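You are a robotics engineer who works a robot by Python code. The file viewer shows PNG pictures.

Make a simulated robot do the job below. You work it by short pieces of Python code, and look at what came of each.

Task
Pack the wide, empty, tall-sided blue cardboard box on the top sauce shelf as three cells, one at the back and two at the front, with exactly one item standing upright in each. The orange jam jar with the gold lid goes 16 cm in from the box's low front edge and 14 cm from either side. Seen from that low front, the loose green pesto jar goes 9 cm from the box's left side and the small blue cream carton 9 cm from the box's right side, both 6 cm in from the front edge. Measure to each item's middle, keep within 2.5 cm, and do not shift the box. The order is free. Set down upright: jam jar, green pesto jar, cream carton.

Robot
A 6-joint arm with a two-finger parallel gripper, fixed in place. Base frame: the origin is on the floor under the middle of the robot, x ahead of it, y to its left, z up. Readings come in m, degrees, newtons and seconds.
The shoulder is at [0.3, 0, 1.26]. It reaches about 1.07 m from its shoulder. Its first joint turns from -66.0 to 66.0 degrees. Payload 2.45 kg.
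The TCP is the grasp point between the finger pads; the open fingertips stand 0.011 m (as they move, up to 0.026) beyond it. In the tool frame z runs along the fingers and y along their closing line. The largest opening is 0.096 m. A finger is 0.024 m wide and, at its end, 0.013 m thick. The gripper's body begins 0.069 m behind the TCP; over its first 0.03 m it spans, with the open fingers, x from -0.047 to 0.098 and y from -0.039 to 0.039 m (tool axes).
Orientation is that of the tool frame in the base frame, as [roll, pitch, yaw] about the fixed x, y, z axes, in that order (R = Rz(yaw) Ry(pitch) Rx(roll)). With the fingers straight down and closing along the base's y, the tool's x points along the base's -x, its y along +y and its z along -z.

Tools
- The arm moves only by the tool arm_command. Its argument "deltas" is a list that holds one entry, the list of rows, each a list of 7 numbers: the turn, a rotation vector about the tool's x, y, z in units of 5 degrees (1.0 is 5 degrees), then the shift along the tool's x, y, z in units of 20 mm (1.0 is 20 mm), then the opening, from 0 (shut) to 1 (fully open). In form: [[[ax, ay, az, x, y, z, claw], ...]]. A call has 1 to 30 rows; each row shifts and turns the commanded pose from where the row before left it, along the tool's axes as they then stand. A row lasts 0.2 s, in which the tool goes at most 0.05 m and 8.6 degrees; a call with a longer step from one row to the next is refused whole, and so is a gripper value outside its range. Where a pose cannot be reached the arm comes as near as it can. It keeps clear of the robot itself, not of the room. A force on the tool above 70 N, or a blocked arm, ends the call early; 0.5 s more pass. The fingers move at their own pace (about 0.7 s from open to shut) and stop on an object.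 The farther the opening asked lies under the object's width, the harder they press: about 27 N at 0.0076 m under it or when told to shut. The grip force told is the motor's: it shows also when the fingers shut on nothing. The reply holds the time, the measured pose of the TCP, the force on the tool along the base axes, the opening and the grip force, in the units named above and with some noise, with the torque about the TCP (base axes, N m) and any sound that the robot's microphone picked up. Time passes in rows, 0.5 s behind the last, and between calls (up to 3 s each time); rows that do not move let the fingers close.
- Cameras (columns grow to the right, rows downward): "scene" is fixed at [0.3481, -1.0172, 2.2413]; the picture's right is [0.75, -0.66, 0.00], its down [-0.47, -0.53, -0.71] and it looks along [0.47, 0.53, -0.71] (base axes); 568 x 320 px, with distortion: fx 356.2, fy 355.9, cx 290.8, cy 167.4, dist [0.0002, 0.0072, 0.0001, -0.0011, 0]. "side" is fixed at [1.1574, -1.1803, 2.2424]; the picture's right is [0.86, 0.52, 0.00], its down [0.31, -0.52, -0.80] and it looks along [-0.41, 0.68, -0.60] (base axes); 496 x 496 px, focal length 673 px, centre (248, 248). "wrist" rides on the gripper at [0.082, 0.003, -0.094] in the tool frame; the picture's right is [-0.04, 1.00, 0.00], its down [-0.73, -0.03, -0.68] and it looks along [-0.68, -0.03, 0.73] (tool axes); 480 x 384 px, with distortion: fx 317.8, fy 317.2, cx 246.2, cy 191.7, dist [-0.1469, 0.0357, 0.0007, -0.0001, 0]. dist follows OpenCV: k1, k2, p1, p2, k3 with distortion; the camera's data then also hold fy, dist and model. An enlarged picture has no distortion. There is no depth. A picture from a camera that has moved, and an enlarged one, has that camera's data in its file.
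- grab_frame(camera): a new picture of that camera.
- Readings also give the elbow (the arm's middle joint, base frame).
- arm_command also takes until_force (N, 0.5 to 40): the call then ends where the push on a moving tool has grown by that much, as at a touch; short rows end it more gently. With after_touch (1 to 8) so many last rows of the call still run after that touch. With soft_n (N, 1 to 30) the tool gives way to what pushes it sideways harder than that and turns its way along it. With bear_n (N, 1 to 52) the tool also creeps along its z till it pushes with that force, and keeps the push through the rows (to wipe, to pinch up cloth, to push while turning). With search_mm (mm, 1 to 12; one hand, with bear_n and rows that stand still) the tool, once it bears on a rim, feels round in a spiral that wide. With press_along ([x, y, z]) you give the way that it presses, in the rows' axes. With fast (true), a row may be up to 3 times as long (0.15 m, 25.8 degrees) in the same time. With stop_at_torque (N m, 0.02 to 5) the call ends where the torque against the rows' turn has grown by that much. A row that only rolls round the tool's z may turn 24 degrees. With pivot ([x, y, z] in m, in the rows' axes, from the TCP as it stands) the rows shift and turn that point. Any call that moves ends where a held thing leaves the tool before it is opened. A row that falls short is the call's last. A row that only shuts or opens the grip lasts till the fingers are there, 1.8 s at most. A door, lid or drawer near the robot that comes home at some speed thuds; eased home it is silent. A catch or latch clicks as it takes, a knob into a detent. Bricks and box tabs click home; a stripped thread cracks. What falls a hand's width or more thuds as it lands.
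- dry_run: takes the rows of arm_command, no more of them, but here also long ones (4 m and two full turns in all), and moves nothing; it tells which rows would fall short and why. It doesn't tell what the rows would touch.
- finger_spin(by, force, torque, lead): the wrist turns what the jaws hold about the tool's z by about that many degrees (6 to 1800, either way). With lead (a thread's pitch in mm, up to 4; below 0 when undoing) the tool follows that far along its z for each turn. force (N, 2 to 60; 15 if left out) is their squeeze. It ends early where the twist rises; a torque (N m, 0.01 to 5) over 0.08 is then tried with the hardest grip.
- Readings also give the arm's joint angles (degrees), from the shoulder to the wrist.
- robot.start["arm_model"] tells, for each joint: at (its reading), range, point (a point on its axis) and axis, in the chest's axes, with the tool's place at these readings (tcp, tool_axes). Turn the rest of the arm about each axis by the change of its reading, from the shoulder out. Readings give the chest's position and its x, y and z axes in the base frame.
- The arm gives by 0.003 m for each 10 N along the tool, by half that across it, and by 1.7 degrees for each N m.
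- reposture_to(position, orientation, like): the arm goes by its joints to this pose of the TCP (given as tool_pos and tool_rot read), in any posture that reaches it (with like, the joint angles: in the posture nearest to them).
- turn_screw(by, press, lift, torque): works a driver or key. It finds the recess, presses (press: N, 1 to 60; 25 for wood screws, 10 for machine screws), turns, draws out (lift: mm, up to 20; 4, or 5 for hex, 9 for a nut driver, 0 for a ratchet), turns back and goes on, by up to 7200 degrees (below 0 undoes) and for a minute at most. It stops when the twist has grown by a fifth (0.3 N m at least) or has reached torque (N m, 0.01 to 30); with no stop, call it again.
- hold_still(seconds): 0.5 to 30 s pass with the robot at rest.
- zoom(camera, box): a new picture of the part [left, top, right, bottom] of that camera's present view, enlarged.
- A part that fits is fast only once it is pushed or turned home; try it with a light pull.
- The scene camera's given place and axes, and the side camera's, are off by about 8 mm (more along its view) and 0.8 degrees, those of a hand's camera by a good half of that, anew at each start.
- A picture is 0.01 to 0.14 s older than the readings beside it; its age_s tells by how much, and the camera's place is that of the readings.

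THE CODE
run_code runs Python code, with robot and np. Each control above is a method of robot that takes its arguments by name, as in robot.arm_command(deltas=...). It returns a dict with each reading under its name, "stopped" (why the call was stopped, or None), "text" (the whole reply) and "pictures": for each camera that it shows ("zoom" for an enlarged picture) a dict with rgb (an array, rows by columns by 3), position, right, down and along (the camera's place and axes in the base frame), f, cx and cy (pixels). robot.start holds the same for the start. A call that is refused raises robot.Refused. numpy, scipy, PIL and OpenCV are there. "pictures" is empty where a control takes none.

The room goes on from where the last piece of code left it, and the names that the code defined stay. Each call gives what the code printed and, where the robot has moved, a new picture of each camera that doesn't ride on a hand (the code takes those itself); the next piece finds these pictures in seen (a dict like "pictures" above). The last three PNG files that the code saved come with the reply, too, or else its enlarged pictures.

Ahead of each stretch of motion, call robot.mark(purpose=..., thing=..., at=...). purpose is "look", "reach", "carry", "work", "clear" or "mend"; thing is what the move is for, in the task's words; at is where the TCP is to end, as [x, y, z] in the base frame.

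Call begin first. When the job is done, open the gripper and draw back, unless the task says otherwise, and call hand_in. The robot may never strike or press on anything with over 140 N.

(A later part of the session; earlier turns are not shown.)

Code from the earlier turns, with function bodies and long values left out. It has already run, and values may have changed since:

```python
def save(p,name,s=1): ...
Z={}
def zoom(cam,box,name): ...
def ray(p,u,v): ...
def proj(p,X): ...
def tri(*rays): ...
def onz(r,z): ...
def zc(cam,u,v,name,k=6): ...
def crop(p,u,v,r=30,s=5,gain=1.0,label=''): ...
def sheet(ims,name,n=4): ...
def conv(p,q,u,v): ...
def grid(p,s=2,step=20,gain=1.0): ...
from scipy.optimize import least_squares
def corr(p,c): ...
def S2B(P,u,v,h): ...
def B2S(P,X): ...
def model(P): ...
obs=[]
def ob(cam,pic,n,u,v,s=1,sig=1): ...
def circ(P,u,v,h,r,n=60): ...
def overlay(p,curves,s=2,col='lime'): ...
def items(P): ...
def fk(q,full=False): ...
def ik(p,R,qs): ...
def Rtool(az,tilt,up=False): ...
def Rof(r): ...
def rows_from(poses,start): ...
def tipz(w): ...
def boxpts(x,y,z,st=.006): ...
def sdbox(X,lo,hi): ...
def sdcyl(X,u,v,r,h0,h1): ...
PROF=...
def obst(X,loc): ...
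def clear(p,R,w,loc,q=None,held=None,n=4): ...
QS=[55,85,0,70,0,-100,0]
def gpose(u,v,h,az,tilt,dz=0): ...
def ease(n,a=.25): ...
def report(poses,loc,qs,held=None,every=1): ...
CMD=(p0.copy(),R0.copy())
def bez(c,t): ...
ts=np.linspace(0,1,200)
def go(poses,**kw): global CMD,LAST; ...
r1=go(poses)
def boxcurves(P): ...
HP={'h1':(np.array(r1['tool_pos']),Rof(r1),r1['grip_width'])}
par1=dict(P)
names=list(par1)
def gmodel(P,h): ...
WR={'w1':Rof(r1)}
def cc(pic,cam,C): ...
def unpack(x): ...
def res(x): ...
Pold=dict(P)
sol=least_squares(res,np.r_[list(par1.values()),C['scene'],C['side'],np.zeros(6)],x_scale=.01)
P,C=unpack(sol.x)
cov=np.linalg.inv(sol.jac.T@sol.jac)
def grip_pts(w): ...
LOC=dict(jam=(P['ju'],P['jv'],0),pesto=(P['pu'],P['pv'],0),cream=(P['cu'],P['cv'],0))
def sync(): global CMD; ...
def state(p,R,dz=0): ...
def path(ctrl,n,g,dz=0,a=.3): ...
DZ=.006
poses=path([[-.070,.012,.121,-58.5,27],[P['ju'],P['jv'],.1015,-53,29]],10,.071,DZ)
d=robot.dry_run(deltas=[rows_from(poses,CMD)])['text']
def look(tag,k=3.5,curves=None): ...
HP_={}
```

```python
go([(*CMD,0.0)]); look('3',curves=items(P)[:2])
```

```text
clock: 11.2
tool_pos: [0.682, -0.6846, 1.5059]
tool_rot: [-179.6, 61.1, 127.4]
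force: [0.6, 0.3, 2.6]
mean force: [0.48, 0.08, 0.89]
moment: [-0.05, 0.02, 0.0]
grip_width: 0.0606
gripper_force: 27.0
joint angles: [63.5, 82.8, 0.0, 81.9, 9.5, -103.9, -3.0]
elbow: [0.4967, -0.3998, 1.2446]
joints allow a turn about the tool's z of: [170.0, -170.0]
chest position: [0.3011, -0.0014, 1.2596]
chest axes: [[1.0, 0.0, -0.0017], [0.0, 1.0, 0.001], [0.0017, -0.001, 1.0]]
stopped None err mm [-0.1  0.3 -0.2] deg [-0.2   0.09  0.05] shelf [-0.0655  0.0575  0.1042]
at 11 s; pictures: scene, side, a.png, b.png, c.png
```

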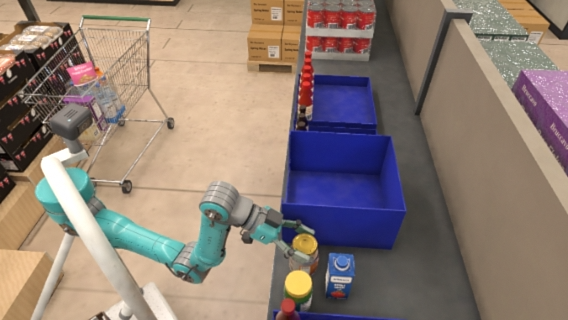

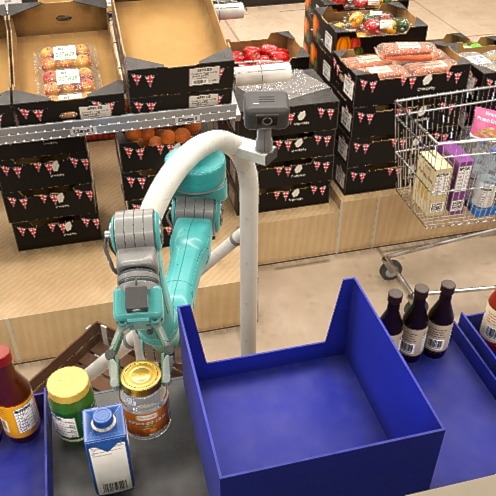

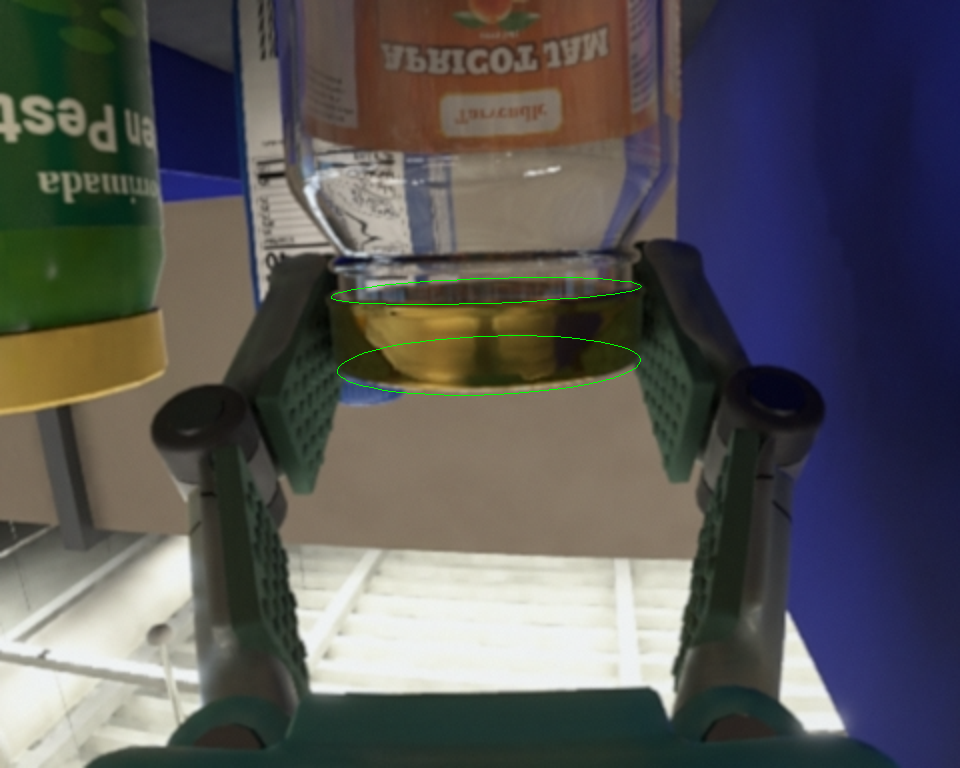

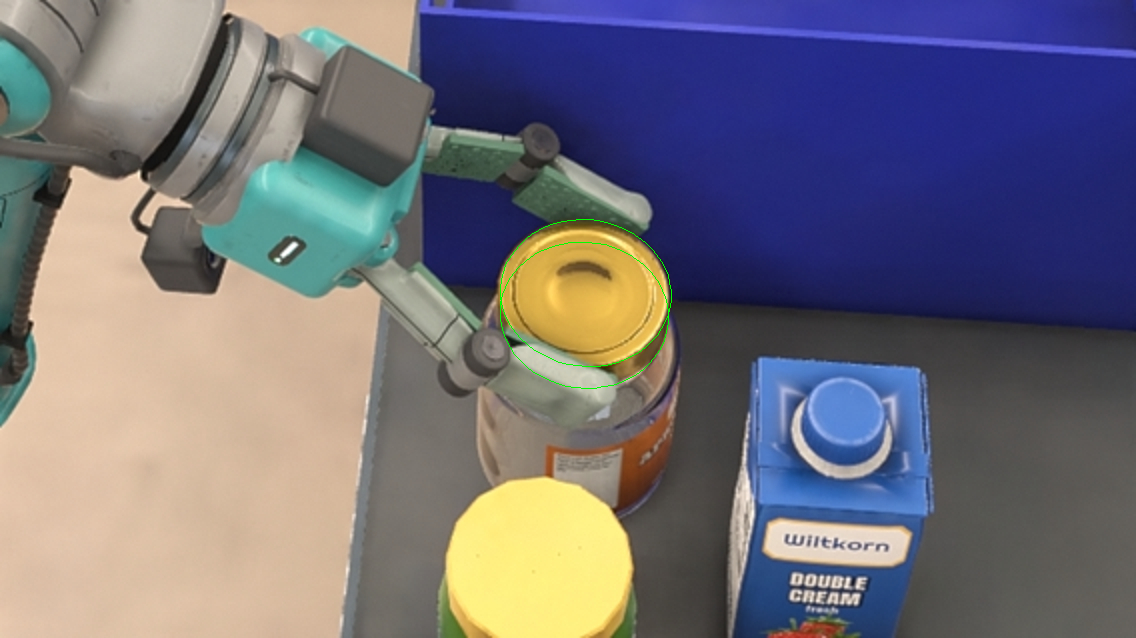

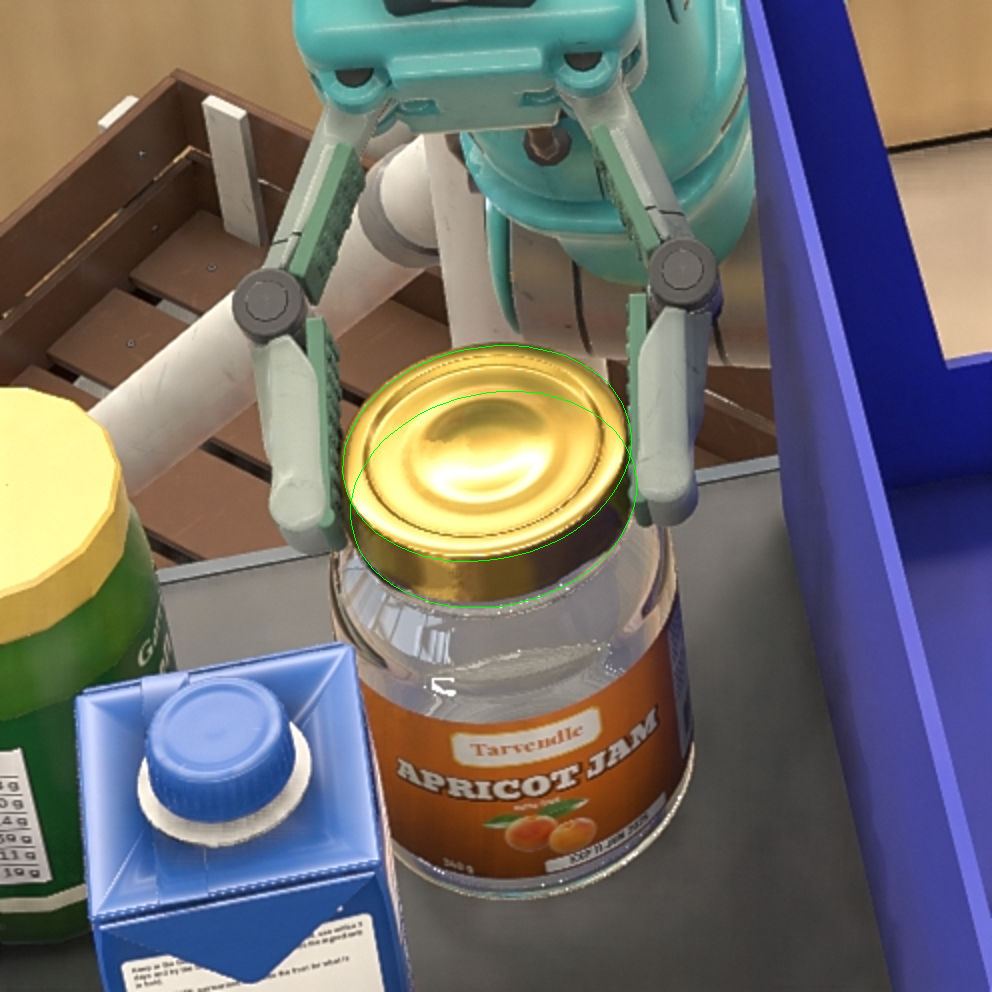

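```python
def heldpts(n):
    u,v,h=LOC[n]
    if n=='cream': X=np.array([S2B(P,*a[:3]) for a in boxpts((u-.03,u+.03),(v-.03,v+.03),(0,.12),.01)])
    else: X=np.concatenate([circ(P,u,v,hh,r,24) for r,a,b in PROF[n] for hh in np.linspace(a,b,8)]+[circ(P,u,v,0,r,24) for r in (.01,.02)])
    return (X-CMD[0])@CMD[1]
HELD=heldpts('jam'); GW=.0606; LOC.pop('jam')
robot.mark(purpose='carry',thing='orange jam jar with the gold lid',at=[float(a) for a in gpose(.14,.16,.1045,-45,29,DZ)[0]])
s=state(*CMD,DZ)
poses=path([s+[0,0,.035,0,0]],4,0.,DZ)
go(poses)
def jarcurves(n,u,v,h):
    H={'jam':P['jh'],'pesto':P['ph']}[n]; r={'jam':.036,'pesto':.032}[n]
    return [circ(P,u,v,h+H,.03),circ(P,u,v,h+.005,r)]
look('4',curves=jarcurves('jam',P['ju'],P['jv'],.035))
```

```text
clock: 12.4
tool_pos: [0.6824, -0.686, 1.5401]
tool_rot: [-179.7, 60.7, 127.4]
force: [0.4, 0.0, -2.2]
moment: [0.0, 0.01, 0.01]
grip_width: 0.0606
gripper_force: 26.6
joint angles: [63.5, 87.3, 0.0, 77.4, 9.5, -104.0, -2.9]
elbow: [0.4983, -0.4018, 1.2801]
joints allow a turn about the tool's z of: [170.0, -170.0]
chest position: [0.3011, -0.0015, 1.2596]
chest axes: [[1.0, 0.0, -0.0018], [0.0, 1.0, 0.0011], [0.0018, -0.0011, 1.0]]
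stopped None err mm [ 0.3 -1.1 -1. ] deg [0.15 0.3  0.14] shelf [-0.0662  0.0588  0.1384]
at 12 s; pictures: scene, side, a.png, b.png, c.png
```

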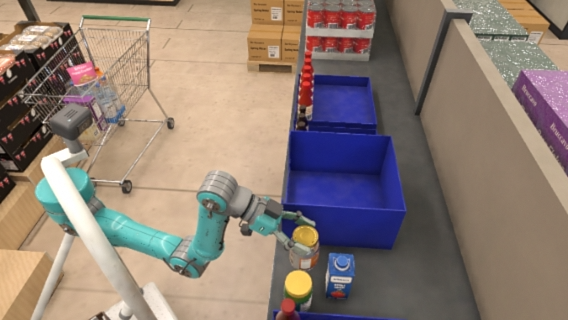

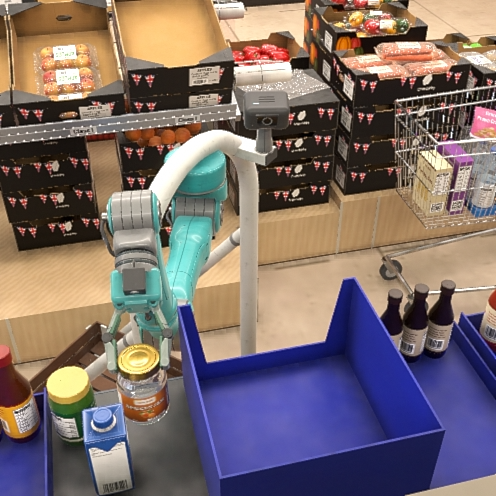

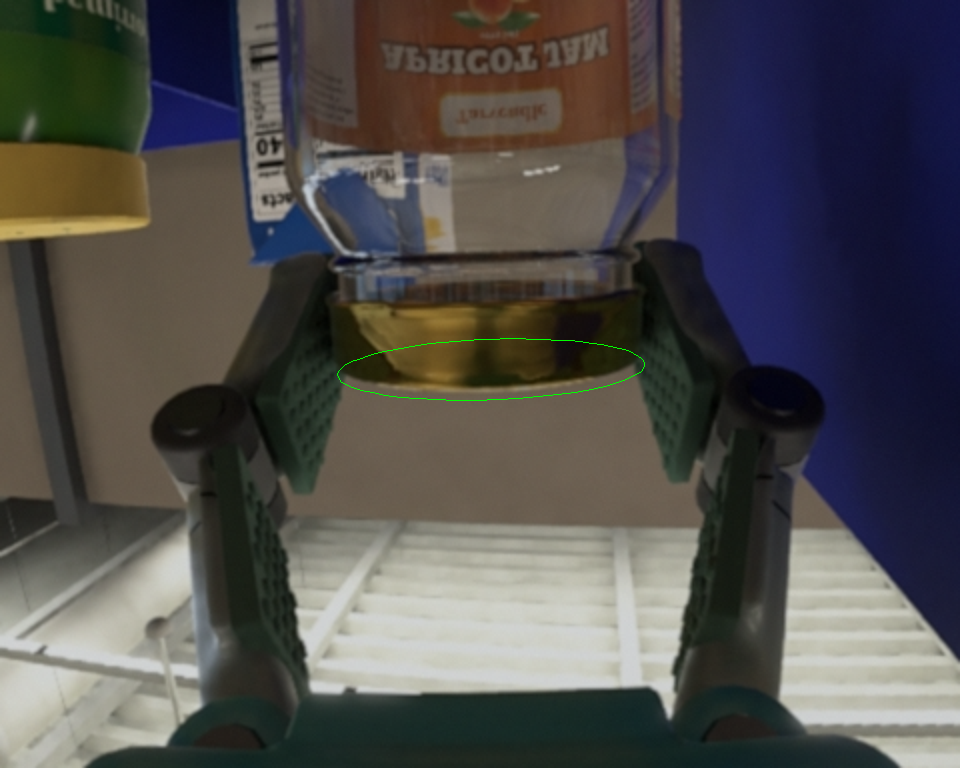

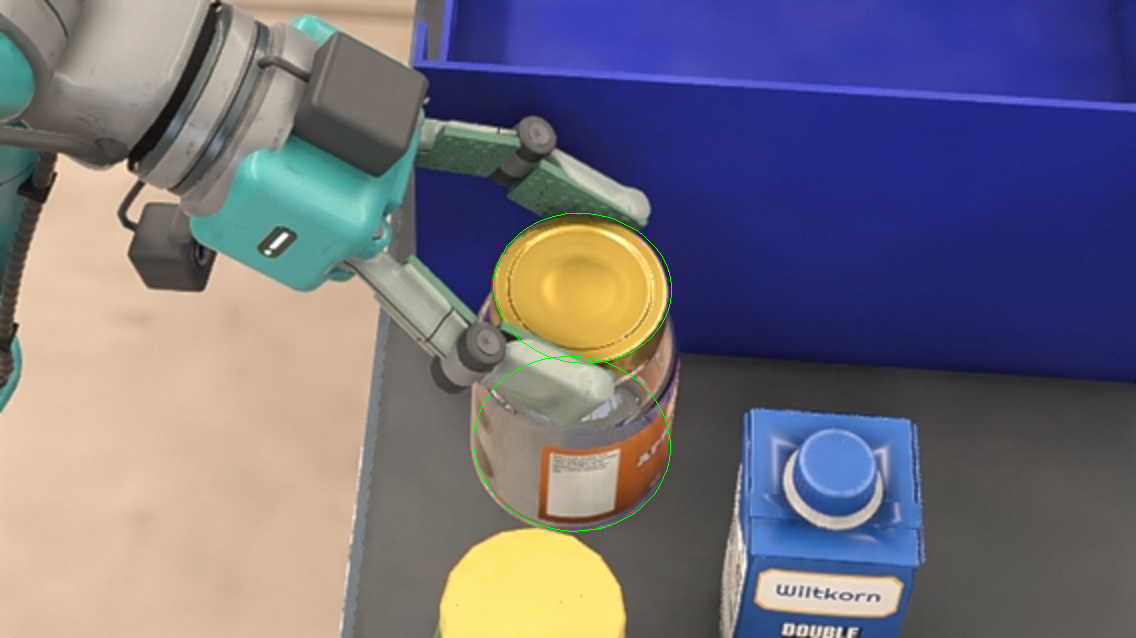

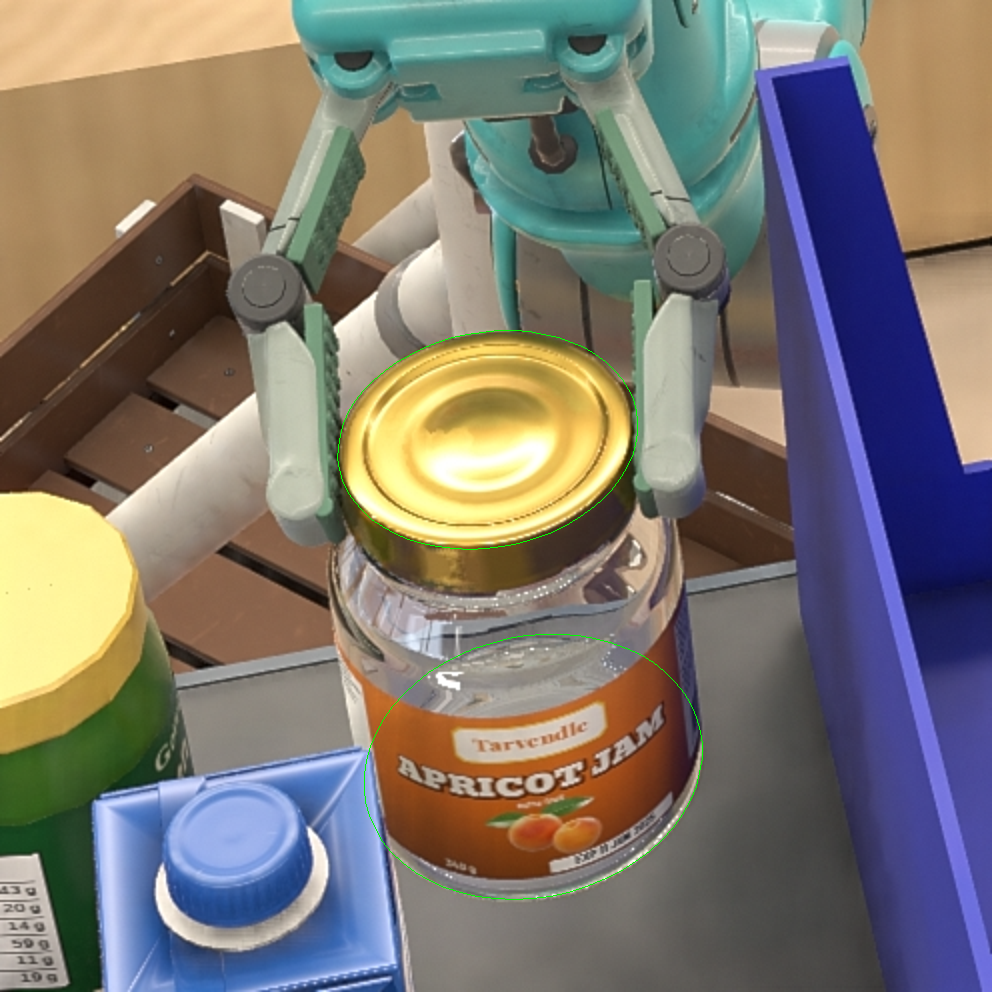

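```python
from scipy.interpolate import BSpline
def spath(ctrl,n,g,dz=0,a=.2,k=2):
    ctrl=np.array([state(*CMD,dz)]+list(ctrl),float); m=len(ctrl); k=min(k,m-1)
    sp=BSpline(np.r_[[0]*k,np.linspace(0,1,m-k+1),[1]*k],ctrl,k); F=sp(ts)
    L=np.r_[0,np.cumsum(np.linalg.norm(np.diff(F,axis=0)*[1,1,1,.002,.002],axis=1))]
    return [(*gpose(*sp(np.interp(s*L[-1],L,ts)),dz),g(s) if callable(g) else g) for s in ease(n,a)]
poses=spath([[-.068,.063,.25,-54,29],[-.066,.066,.315,-54,29],[.07,.10,.32,-48,29],[.14,.16,.22,-45,29],[.14,.16,.113,-45,29]],26,0.,DZ)
print(robot.dry_run(deltas=[rows_from(poses,CMD)])['text']); report(poses,LOC,QS,HELD)
```

```text
every row is in reach
0 [-0.066  0.058  0.142] [  64.   88.   77.    9. -104.   -3.]  3 0.0 [(11, 'fL-box'), (18, 'body-box'), (29, 'held-cream')]
1 [-0.066  0.058  0.147] [  63.   88.   76.    9. -104.   -3.]  5 0.0 [(11, 'fL-box'), (18, 'body-box'), (29, 'held-cream')]
2 [-0.066  0.058  0.159] [  63.   90.   74.    9. -103.   -3.]  12 0.1 [(11, 'fL-box'), (20, 'body-box'), (29, 'held-cream')]
3 [-0.066  0.058  0.178] [  63.   92.   71.    9. -103.   -3.]  19 0.2 [(16, 'fL-box'), (26, 'body-box'), (29, 'held-cream')]
4 [-0.066  0.058  0.202] [  63.   96.   67.    9. -102.   -3.]  24 0.2 [(27, 'fL-box'), (28, 'held-cream'), (31, 'held-box')]
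5 [-0.067  0.058  0.228] [  63.   99.   63.    9. -101.   -3.]  25 0.2 [(28, 'held-cream'), (31, 'held-box'), (40, 'held-pesto')]
6 [-0.067  0.058  0.253] [  63.  103.   57.    8. -100.   -3.]  25 0.2 [(31, 'held-box'), (39, 'held-cream'), (55, 'held-pesto')]
7 [-0.066  0.059  0.278] [ 63. 108.  51.   8. -98.  -3.]  25 0.1 [(31, 'held-box'), (59, 'held-cream'), (75, 'held-pesto')]
8 [-0.06   0.061  0.302] [ 63. 112.  44.   8. -95.  -4.]  25 0.2 [(37, 'held-box'), (81, 'held-cream'), (99, 'held-pesto')]
9 [-0.039  0.067  0.314] [ 61. 115.  39.   7. -94.  -3.]  25 0.9 [(40, 'held-box'), (96, 'held-cream'), (111, 'cam-box')]
10 [-0.016  0.073  0.319] [ 59. 116.  37.   6. -93.  -3.]  25 1.0 [(45, 'held-box'), (108, 'held-cream'), (112, 'cam-box')]
11 [0.008 0.079 0.321] [ 57. 117.  36.   5. -92.  -3.]  25 1.1 [(47, 'held-box'), (111, 'cam-box'), (121, 'held-cream')]
12 [0.032 0.086 0.319] [ 55. 117.  36.   4. -92.  -2.]  25 1.1 [(45, 'held-box'), (109, 'cam-box'), (130, 'fR-box')]
13 [0.055 0.095 0.313] [ 53. 116.  36.   4. -91.  -2.]  25 1.0 [(42, 'held-box'), (107, 'cam-box'), (124, 'fR-box')]
14 [0.076 0.105 0.302] [ 51. 115.  37.   3. -91.  -2.]  25 0.9 [(46, 'held-box'), (103, 'cam-box'), (116, 'fR-box')]
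15 [0.093 0.115 0.288] [ 50. 113.  38.   2. -90.  -1.]  25 0.8 [(56, 'held-box'), (99, 'cam-box'), (108, 'fR-box')]
16 [0.107 0.126 0.27 ] [ 48. 110.  40.   2. -90.  -1.]  25 0.6 [(68, 'held-box'), (96, 'cam-box'), (100, 'fR-box')]
17 [0.118 0.136 0.25 ] [ 48. 108.  43.   1. -90.  -1.]  25 0.5 [(79, 'held-box'), (93, 'cam-box'), (93, 'fR-box')]
18 [0.126 0.143 0.227] [ 47. 104.  47.   1. -90.  -1.]  25 0.4 [(87, 'held-box'), (88, 'fR-box'), (92, 'cam-box')]
19 [0.132 0.148 0.203] [ 46. 101.  51.   1. -91.  -1.]  25 0.3 [(86, 'fR-box'), (93, 'held-box'), (94, 'cam-box')]
20 [0.136 0.152 0.178] [ 46.  97.  55.   1. -92.  -0.]  25 0.2 [(74, 'held-shelf'), (83, 'fR-box'), (90, 'fL-box')]
21 [0.139 0.154 0.155] [ 46.  94.  59.   1. -92.  -0.]  24 0.1 [(50, 'held-shelf'), (69, 'cam-box'), (84, 'body-box')]
22 [0.14  0.154 0.136] [ 46.  91.  62.   1. -92.  -0.]  19 0.0 [(31, 'held-shelf'), (51, 'cam-box'), (78, 'arm-box')]
23 [0.14  0.155 0.124] [ 46.  90.  64.   1. -93.  -0.]  12 0.0 [(20, 'held-shelf'), (40, 'cam-box'), (72, 'arm-box')]
24 [0.14  0.155 0.119] [ 46.  89.  65.   1. -93.  -0.]  5 0.0 [(15, 'held-shelf'), (36, 'cam-box'), (70, 'arm-box')]
25 [0.14  0.155 0.116] [ 46.  89.  65.   1. -93.  -0.]  3 0.0 [(12, 'held-shelf'), (33, 'cam-box'), (67, 'cam-shelf')]
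at 12 s; pictures: scene, side
```

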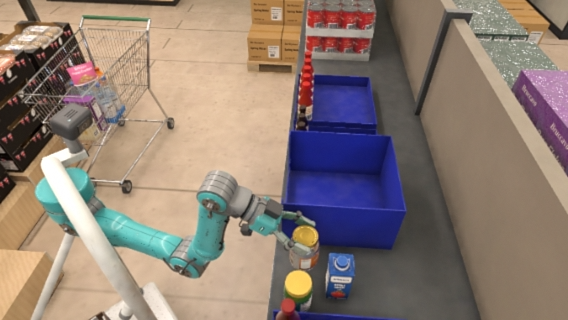

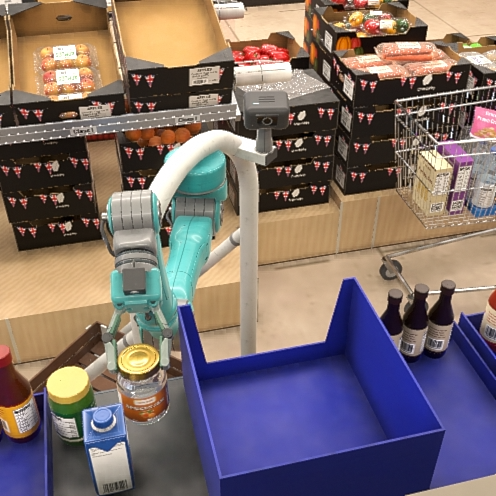

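```python
go(poses); look('5',k=2.5,curves=jarcurves('jam',.14,.16,.0115)+boxcurves(P)[:2])
```

```text
clock: 18.2
tool_pos: [0.8981, -0.6088, 1.5168]
tool_rot: [-179.8, 60.7, 135.4]
force: [0.4, 1.0, -1.6]
moment: [-0.01, 0.01, -0.03]
grip_width: 0.0606
gripper_force: 26.9
joint angles: [45.9, 88.8, 0.0, 64.9, 1.0, -93.1, -0.5]
elbow: [0.6102, -0.3178, 1.2931]
joints allow a turn about the tool's z of: [170.0, -170.0]
chest position: [0.3014, -0.0013, 1.2595]
chest axes: [[1.0, 0.0, -0.002], [0.0, 1.0, 0.0009], [0.002, -0.0009, 1.0]]
stopped None err mm [ 1.8  0.2 -0.8] deg [0.14 0.28 0.23] shelf [0.1413 0.1559 0.1151]
at 18 s; pictures: scene, side, a.png, b.png, c.png
```

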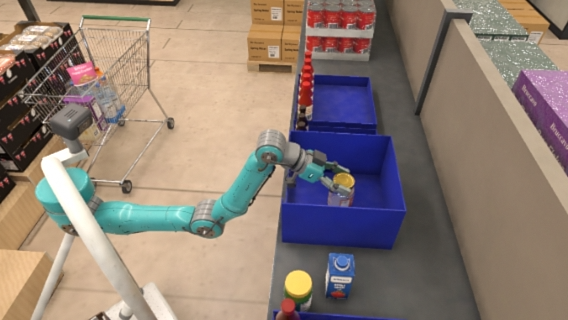

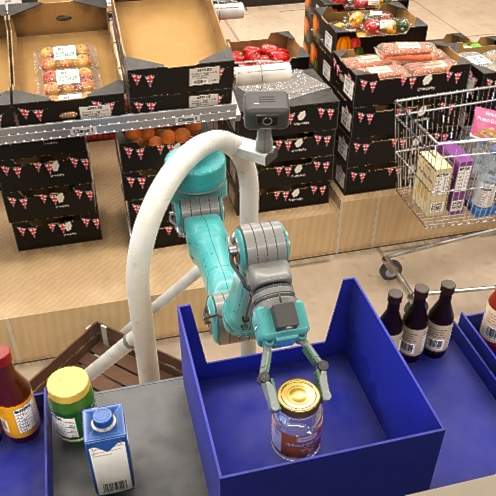

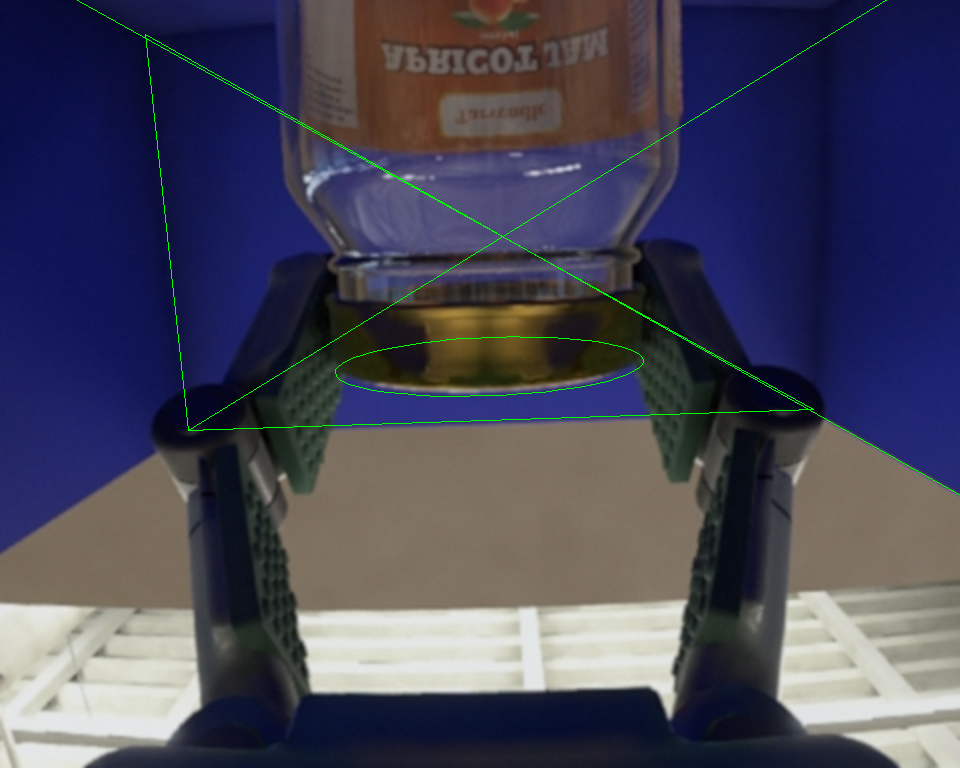

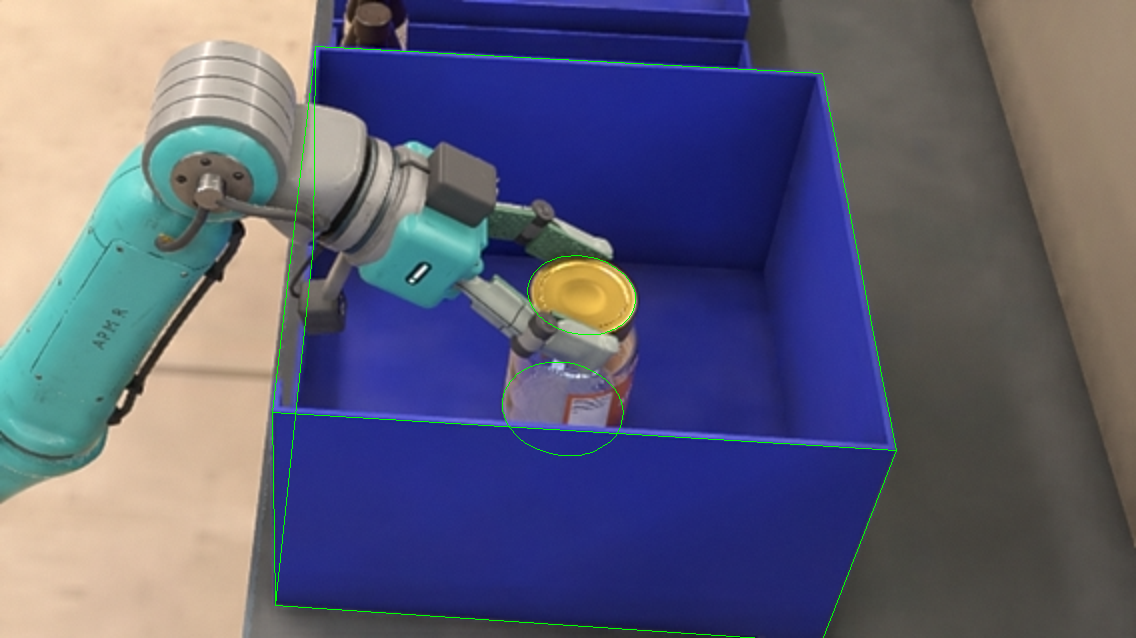

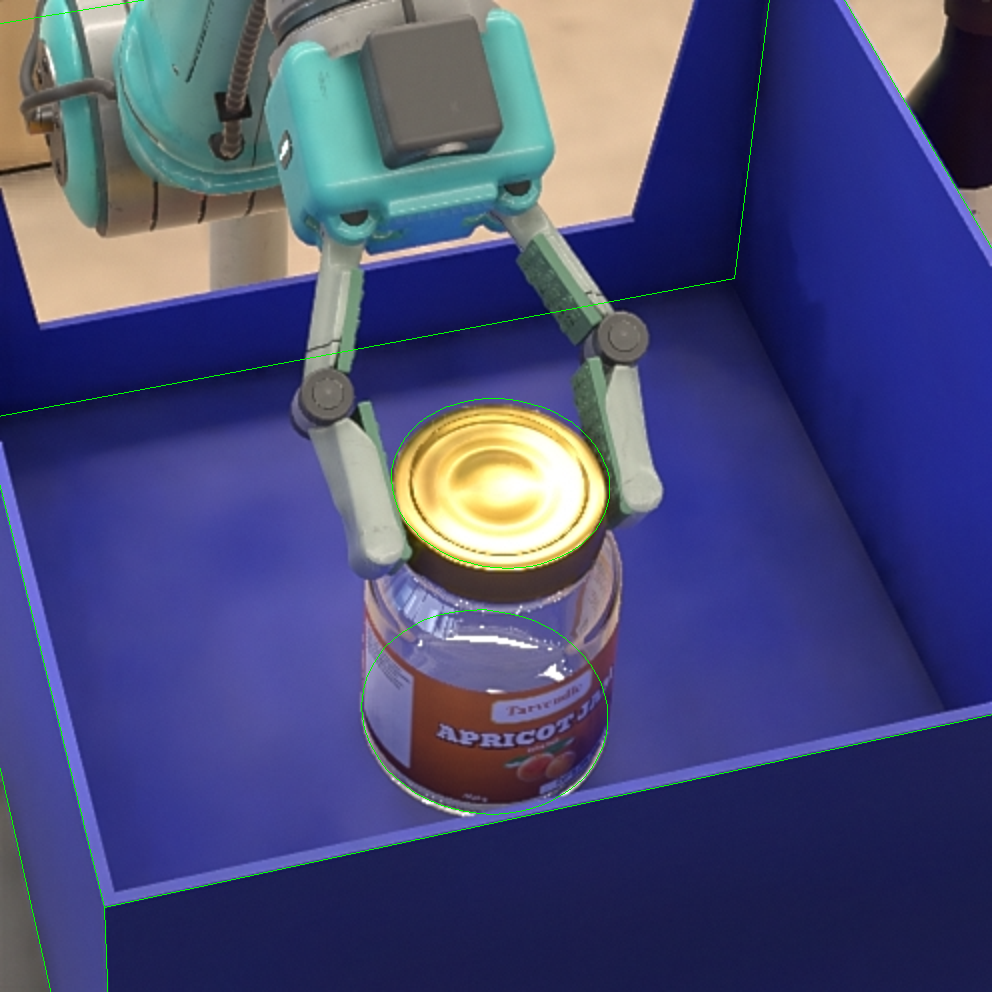

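```python
def lower(d,n,f):
    ps=[(CMD[0]-[0,0,d*(i+1)/n],CMD[1],0.) for i in range(n)]
    return go(ps,until_force=f)
r=lower(.012,5,3.5)
```

```text
clock: 19.8
tool_pos: [0.8968, -0.609, 1.508]
tool_rot: [-179.8, 60.8, 135.4]
force: [-0.5, -0.7, -0.3]
moment: [-0.03, -0.01, 0.01]
grip_width: 0.0606
gripper_force: 26.3
joint angles: [45.9, 87.7, 0.0, 66.4, 1.0, -93.3, -0.5]
elbow: [0.6094, -0.3229, 1.2795]
joints allow a turn about the tool's z of: [170.0, -170.0]
chest position: [0.3013, -0.0013, 1.2595]
chest axes: [[1.0, 0.0, -0.0019], [0.0, 1.0, 0.0009], [0.0019, -0.0009, 1.0]]
stopped in row 5: the force on the tool changed by as much as was asked; the commanded pose now lies on the row's line, as far along as the tool got
stopped stopped in row 5: the force on the tool changed by as much as was asked; the commanded pose now lies on the row's line, as far along as the tool got err mm [ 0.5 -0.   2.4] deg [0.07 0.21 0.23] shelf [0.1403 0.1551 0.1063]
at 20 s; pictures: scene, side
```

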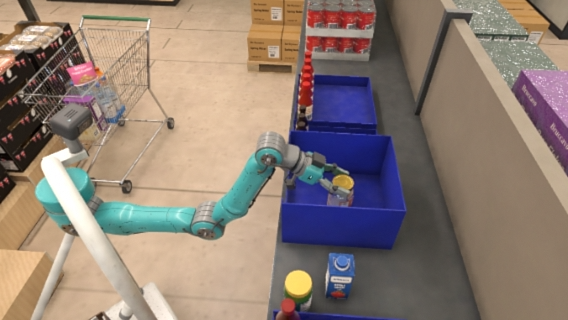

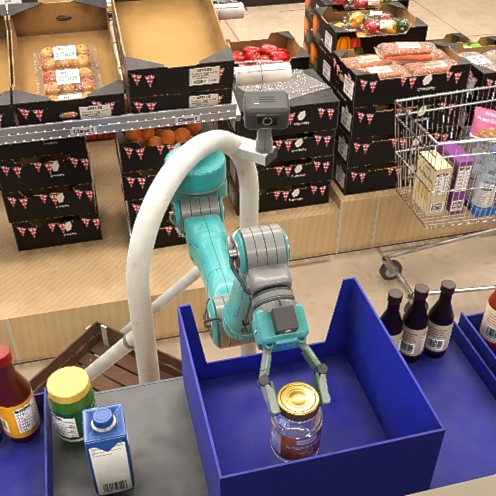

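```python
CMD=(np.array([CMD[0][0],CMD[0][1],LAST['tool_pos'][2]]),CMD[1])
LOC['jam']=(.14,.16,.003)
AZP=-88
gp=np.array([P['pu'],P['pv'],.103,AZP,30]); dirp=B2S(P,S2B(P,0,0,0)+Rtool(AZP,30)[:,2]); dirp=np.r_[dirp,0,0]; print(dirp)
out=spath([[.14,.08,.135,-45,26],[.125,-.075,.14,-48,17],[.0,-.085,.14,-62,16],gp-dirp*.1+[0,-.02,-.012,6,-7],gp-dirp*.05+[0,0,0,0,-1]],22,.075,DZ)
print(robot.dry_run(deltas=[rows_from(out,CMD)])['text']); report(out,LOC,QS)
q,e=ik(*gpose(*gp,DZ),QS); print(q,clear(*gpose(*gp,DZ),.075,LOC,q,n=6))
```

```text
[-0.588   0.6358 -0.5     0.      0.    ]
would fall short: row 10 (row 10: joint 5 at its end (1 is at the shoulder); short by 0.03 m and 2.0 degrees; another posture of the arm reaches the last pose)
0 [0.14  0.151 0.108] [ 46.  87.  67.   1. -93.  -0.]  4 0.1 [(7, 'fL-jam'), (7, 'fR-jam'), (24, 'cam-box')]
1 [0.14  0.144 0.11 ] [ 46.  87.  69.   1. -94.  -0.]  8 0.3 [(8, 'fL-jam'), (8, 'fR-jam'), (23, 'cam-box')]
2 [0.14  0.127 0.116] [ 46.  86.  73.   1. -97.  -0.]  18 0.7 [(13, 'fL-jam'), (13, 'fR-jam'), (25, 'cam-box')]
3 [0.139 0.101 0.124] [  46.   85.   79.    1. -100.   -0.]  27 1.1 [(30, 'fL-jam'), (31, 'fR-jam'), (36, 'cam-box')]
4 [0.138 0.072 0.131] [  46.   84.   85.    1. -104.   -0.]  30 1.4 [(55, 'cam-box'), (55, 'fL-jam'), (57, 'fR-jam')]
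5 [0.136 0.042 0.136] [  46.   82.   90.    0. -107.   -0.]  30 1.5 [(51, 'fR-box'), (58, 'fL-box'), (77, 'body-box')]
6 [0.134 0.013 0.139] [  46.   81.   96.    0. -110.   -0.]  30 1.7 [(53, 'fR-box'), (62, 'fL-box'), (87, 'fL-left')]
7 [ 0.131 -0.017  0.14 ] [  46.   80.  102.   -0. -113.   -0.]  30 1.8 [(49, 'fR-box'), (66, 'fL-box'), (98, 'fL-left')]
8 [ 0.122 -0.046  0.141] [  47.   79.  107.   -1. -115.   -0.]  30 2.1 [(53, 'fR-box'), (82, 'fL-box'), (110, 'fL-left')]
9 [ 0.105 -0.069  0.141] [  48.   79.  111.   -2. -117.   -0.]  29 2.6 [(61, 'fR-box'), (101, 'fL-box'), (130, 'fL-shelf')]
10 [ 0.079 -0.083  0.142] [  51.   79.  113.   -3. -118.   -1.]  29 3.1 [(72, 'fR-box'), (106, 'fL-box'), (134, 'fL-shelf')]
11 [ 0.051 -0.086  0.142] [  53.   78.  113.   -4. -118.   -1.]  29 3.3 [(76, 'fR-box'), (84, 'fL-box'), (134, 'fL-shelf')]
12 [ 0.022 -0.085  0.142] [  55.   79.  112.   -6. -117.   -1.]  29 3.7 [(64, 'fL-box'), (79, 'fR-box'), (133, 'fL-shelf')]
13 [-0.006 -0.08   0.142] [  57.   79.  110.   -8. -116.   -1.]  29 4.1 [(48, 'fL-box'), (89, 'fR-box'), (125, 'body-box')]
14 [-0.033 -0.072  0.142] [  58.   79.  107.  -11. -115.   -1.]  28 4.5 [(34, 'fL-box'), (102, 'fR-box'), (110, 'body-box')]
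15 [-0.059 -0.06   0.143] [  59.   80.  103.  -15. -113.   -1.]  28 4.8 [(29, 'fL-box'), (93, 'body-box'), (110, 'fR-pesto')]
16 [-0.083 -0.044  0.142] [  59.   81.   98.  -18. -111.    0.]  28 4.8 [(39, 'fL-box'), (76, 'body-box'), (90, 'fR-pesto')]
17 [-0.104 -0.026  0.14 ] [  60.   82.   92.  -21. -109.    2.]  28 4.6 [(41, 'fL-box'), (63, 'body-box'), (68, 'fR-pesto')]
18 [-0.121 -0.006  0.136] [  60.   84.   86.  -23. -107.    4.]  26 3.9 [(48, 'fL-pesto'), (49, 'fR-pesto'), (53, 'fL-box')]
19 [-0.131  0.008  0.133] [  60.   85.   82.  -25. -106.    6.]  17 2.5 [(33, 'fL-pesto'), (35, 'fR-pesto'), (54, 'body-box')]
20 [-0.135  0.014  0.132] [  60.   86.   80.  -25. -105.    7.]  8 1.1 [(28, 'fL-pesto'), (29, 'fR-pesto'), (51, 'body-box')]
21 [-0.136  0.017  0.131] [  60.   86.   79.  -25. -105.    7.]  3 0.5 [(26, 'fL-pesto'), (26, 'fR-pesto'), (49, 'body-box')]
[  61.9599   85.672     0.       72.5689  -22.7232 -100.1372    9.5129] [(6, 'fL-pesto'), (6, 'fR-pesto'), (8, 'fR-sauce'), (21, 'fL-cream'), (38, 'fR-tray'), (47, 'body-pesto')]
at 20 s; pictures: scene, side
```

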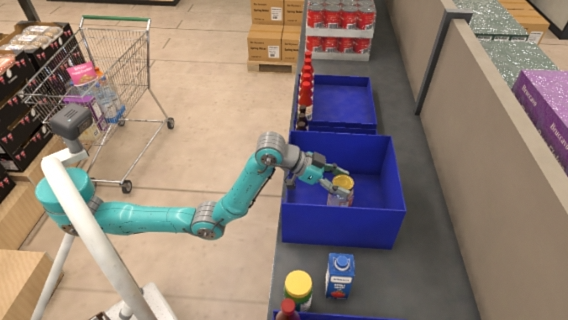

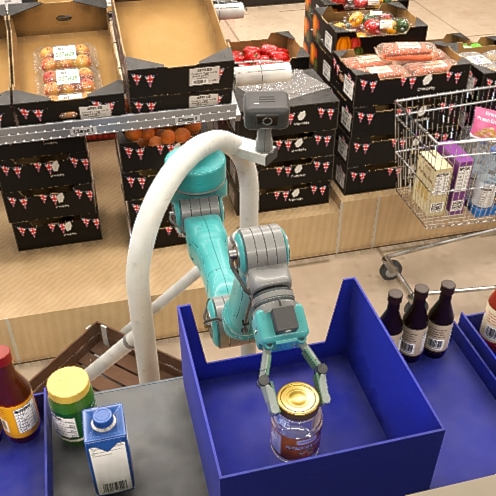

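```python
out=spath([[.14,.11,.16,-45,29],[.08,.045,.225,-54,28],[-.06,.0,.225,-72,27],gp-dirp*.085+[-.008,0,.008,3,-2],gp-dirp*.05+[0,0,0,0,0]],20,.075,DZ)
print(robot.dry_run(deltas=[rows_from(out,CMD)])['text']); report(out,LOC,QS)
```

```text
every row is in reach
0 [0.14  0.152 0.109] [ 46.  87.  67.   1. -93.  -0.]  3 0.0 [(8, 'fL-jam'), (8, 'fR-jam'), (26, 'cam-box')]
1 [0.14  0.147 0.116] [ 46.  88.  67.   1. -94.  -0.]  9 0.0 [(8, 'fL-jam'), (8, 'fR-jam'), (29, 'cam-box')]
2 [0.139 0.134 0.13 ] [ 46.  89.  69.   1. -96.  -0.]  19 0.2 [(12, 'fL-jam'), (15, 'fR-jam'), (41, 'cam-box')]
3 [0.135 0.116 0.15 ] [ 46.  90.  70.   0. -99.  -0.]  27 0.6 [(31, 'fL-jam'), (36, 'fR-jam'), (61, 'cam-box')]
4 [0.128 0.097 0.17 ] [  46.   92.   71.   -0. -102.    0.]  28 1.1 [(54, 'fL-jam'), (64, 'fR-jam'), (67, 'fR-box')]
5 [0.116 0.08  0.188] [  47.   93.   72.   -1. -104.    0.]  28 1.7 [(59, 'fR-box'), (66, 'body-box'), (76, 'fL-jam')]
6 [0.101 0.063 0.204] [  48.   94.   73.   -3. -106.    1.]  28 2.3 [(49, 'fR-box'), (65, 'body-box'), (92, 'cam-box')]
7 [0.081 0.048 0.216] [  49.   95.   74.   -4. -107.    1.]  27 2.8 [(38, 'fR-box'), (69, 'body-box'), (91, 'cam-box')]
8 [0.058 0.036 0.223] [  50.   96.   75.   -6. -109.    1.]  27 3.1 [(36, 'fR-box'), (76, 'body-box'), (90, 'cam-box')]
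9 [0.034 0.025 0.227] [  52.   96.   76.   -8. -110.    1.]  27 3.3 [(40, 'fR-box'), (73, 'fL-box'), (83, 'body-box')]
10 [0.008 0.016 0.228] [  54.   96.   77.   -9. -110.    1.]  27 3.4 [(50, 'fR-box'), (55, 'fL-box'), (84, 'body-box')]
11 [-0.018  0.008  0.226] [  55.   95.   77.  -11. -110.    2.]  27 3.5 [(40, 'fL-box'), (68, 'fR-box'), (81, 'body-box')]
12 [-0.043  0.002  0.22 ] [  57.   95.   78.  -13. -110.    2.]  27 3.7 [(33, 'fL-box'), (75, 'body-box'), (87, 'fR-box')]
13 [-0.068 -0.003  0.21 ] [  58.   93.   79.  -15. -110.    2.]  27 3.8 [(35, 'fL-box'), (67, 'body-box'), (90, 'cam-box')]
14 [-0.089 -0.005  0.194] [  59.   92.   80.  -18. -110.    3.]  27 3.8 [(34, 'fL-box'), (58, 'body-box'), (87, 'fR-pesto')]
15 [-0.107 -0.004  0.174] [  60.   89.   81.  -21. -109.    4.]  27 3.6 [(40, 'fL-box'), (52, 'body-box'), (68, 'fR-pesto')]
16 [-0.122  0.002  0.154] [  60.   88.   80.  -23. -108.    5.]  26 3.3 [(49, 'fR-pesto'), (52, 'fL-pesto'), (53, 'fL-box')]
17 [-0.132  0.01   0.14 ] [  60.   87.   79.  -24. -107.    7.]  19 2.2 [(35, 'fL-pesto'), (35, 'fR-pesto'), (52, 'body-box')]
18 [-0.135  0.015  0.133] [  60.   87.   78.  -25. -106.    7.]  9 0.9 [(28, 'fL-pesto'), (29, 'fR-pesto'), (50, 'body-box')]
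19 [-0.136  0.017  0.131] [  60.   87.   78.  -25. -106.    8.]  3 0.3 [(26, 'fL-pesto'), (26, 'fR-pesto'), (49, 'body-box')]
at 20 s; pictures: scene, side
```

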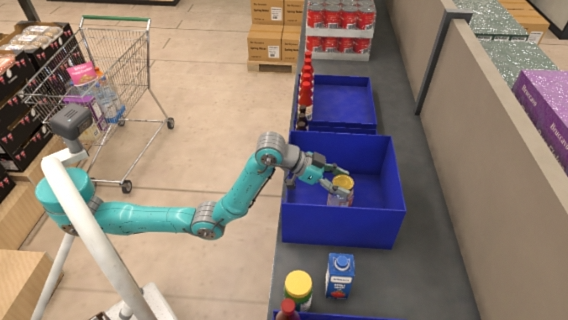

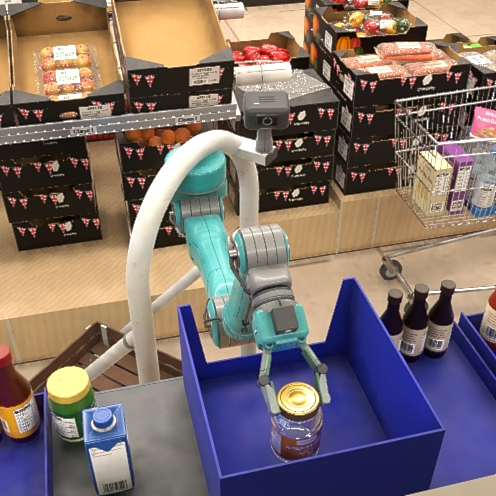

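```python
robot.mark(purpose='clear',thing='orange jam jar with the gold lid',at=[float(a) for a in CMD[0]])
r=go([(*CMD,.075)])
if r['grip_width']>.072:
    robot.mark(purpose='reach',thing='green pesto jar',at=[float(a) for a in gpose(*gp,DZ)[0]])
    go(out)
def fingercurves():
    p=np.array(LAST['tool_pos']);R=Rof(LAST);HP['tmp']=(p,R,LAST['grip_width']);m=gmodel(P,'tmp');HP.pop('tmp')
    return [np.array([m['tmp'+k]]) for k in ('kLt','kRt','tLt','tRt','tLb','tRb')]
look('6',curves=jarcurves('pesto',P['pu'],P['pv'],0)+fingercurves())
```

```text
clock: 20.5
tool_pos: [0.8968, -0.609, 1.5083]
tool_rot: [-179.8, 60.5, 135.4]
force: [-0.2, -0.1, 0.5]
mean force: [-0.12, -0.05, -0.48]
moment: [0.04, 0.02, 0.02]
grip_width: 0.0753
gripper_force: 0.1
joint angles: [45.9, 87.7, 0.0, 66.3, 1.0, -93.3, -0.6]
elbow: [0.6094, -0.3229, 1.2795]
joints allow a turn about the tool's z of: [170.0, -170.0]
chest position: [0.3013, -0.0013, 1.2596]
chest axes: [[1.0, 0.0, -0.0019], [0.0, 1.0, 0.0009], [0.0019, -0.0009, 1.0]]
stopped None err mm [ 0.5 -0.   0.3] deg [0.28 0.42 0.23] shelf [0.1403 0.1551 0.1066]
clock: 24.9
tool_pos: [0.606, -0.7073, 1.5334]
tool_rot: [-179.8, 59.7, 92.2]
force: [0.0, -0.5, 0.5]
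moment: [-0.04, -0.01, 0.0]
grip_width: 0.0753
gripper_force: 0.1
joint angles: [60.1, 87.1, 0.0, 77.1, -24.9, -106.0, 7.6]
elbow: [0.5205, -0.3864, 1.2776]
joints allow a turn about the tool's z of: [160.0, -180.0]
chest position: [0.3011, -0.0015, 1.2596]
chest axes: [[1.0, -0.0001, -0.0018], [0.0001, 1.0, 0.001], [0.0018, -0.001, 1.0]]
stopped None err mm [ 2.6 -1.4  0.7] deg [0.3  0.11 0.03] shelf [-0.1354  0.0201  0.1317]
at 25 s; pictures: scene, side, a.png, b.png, c.png
```

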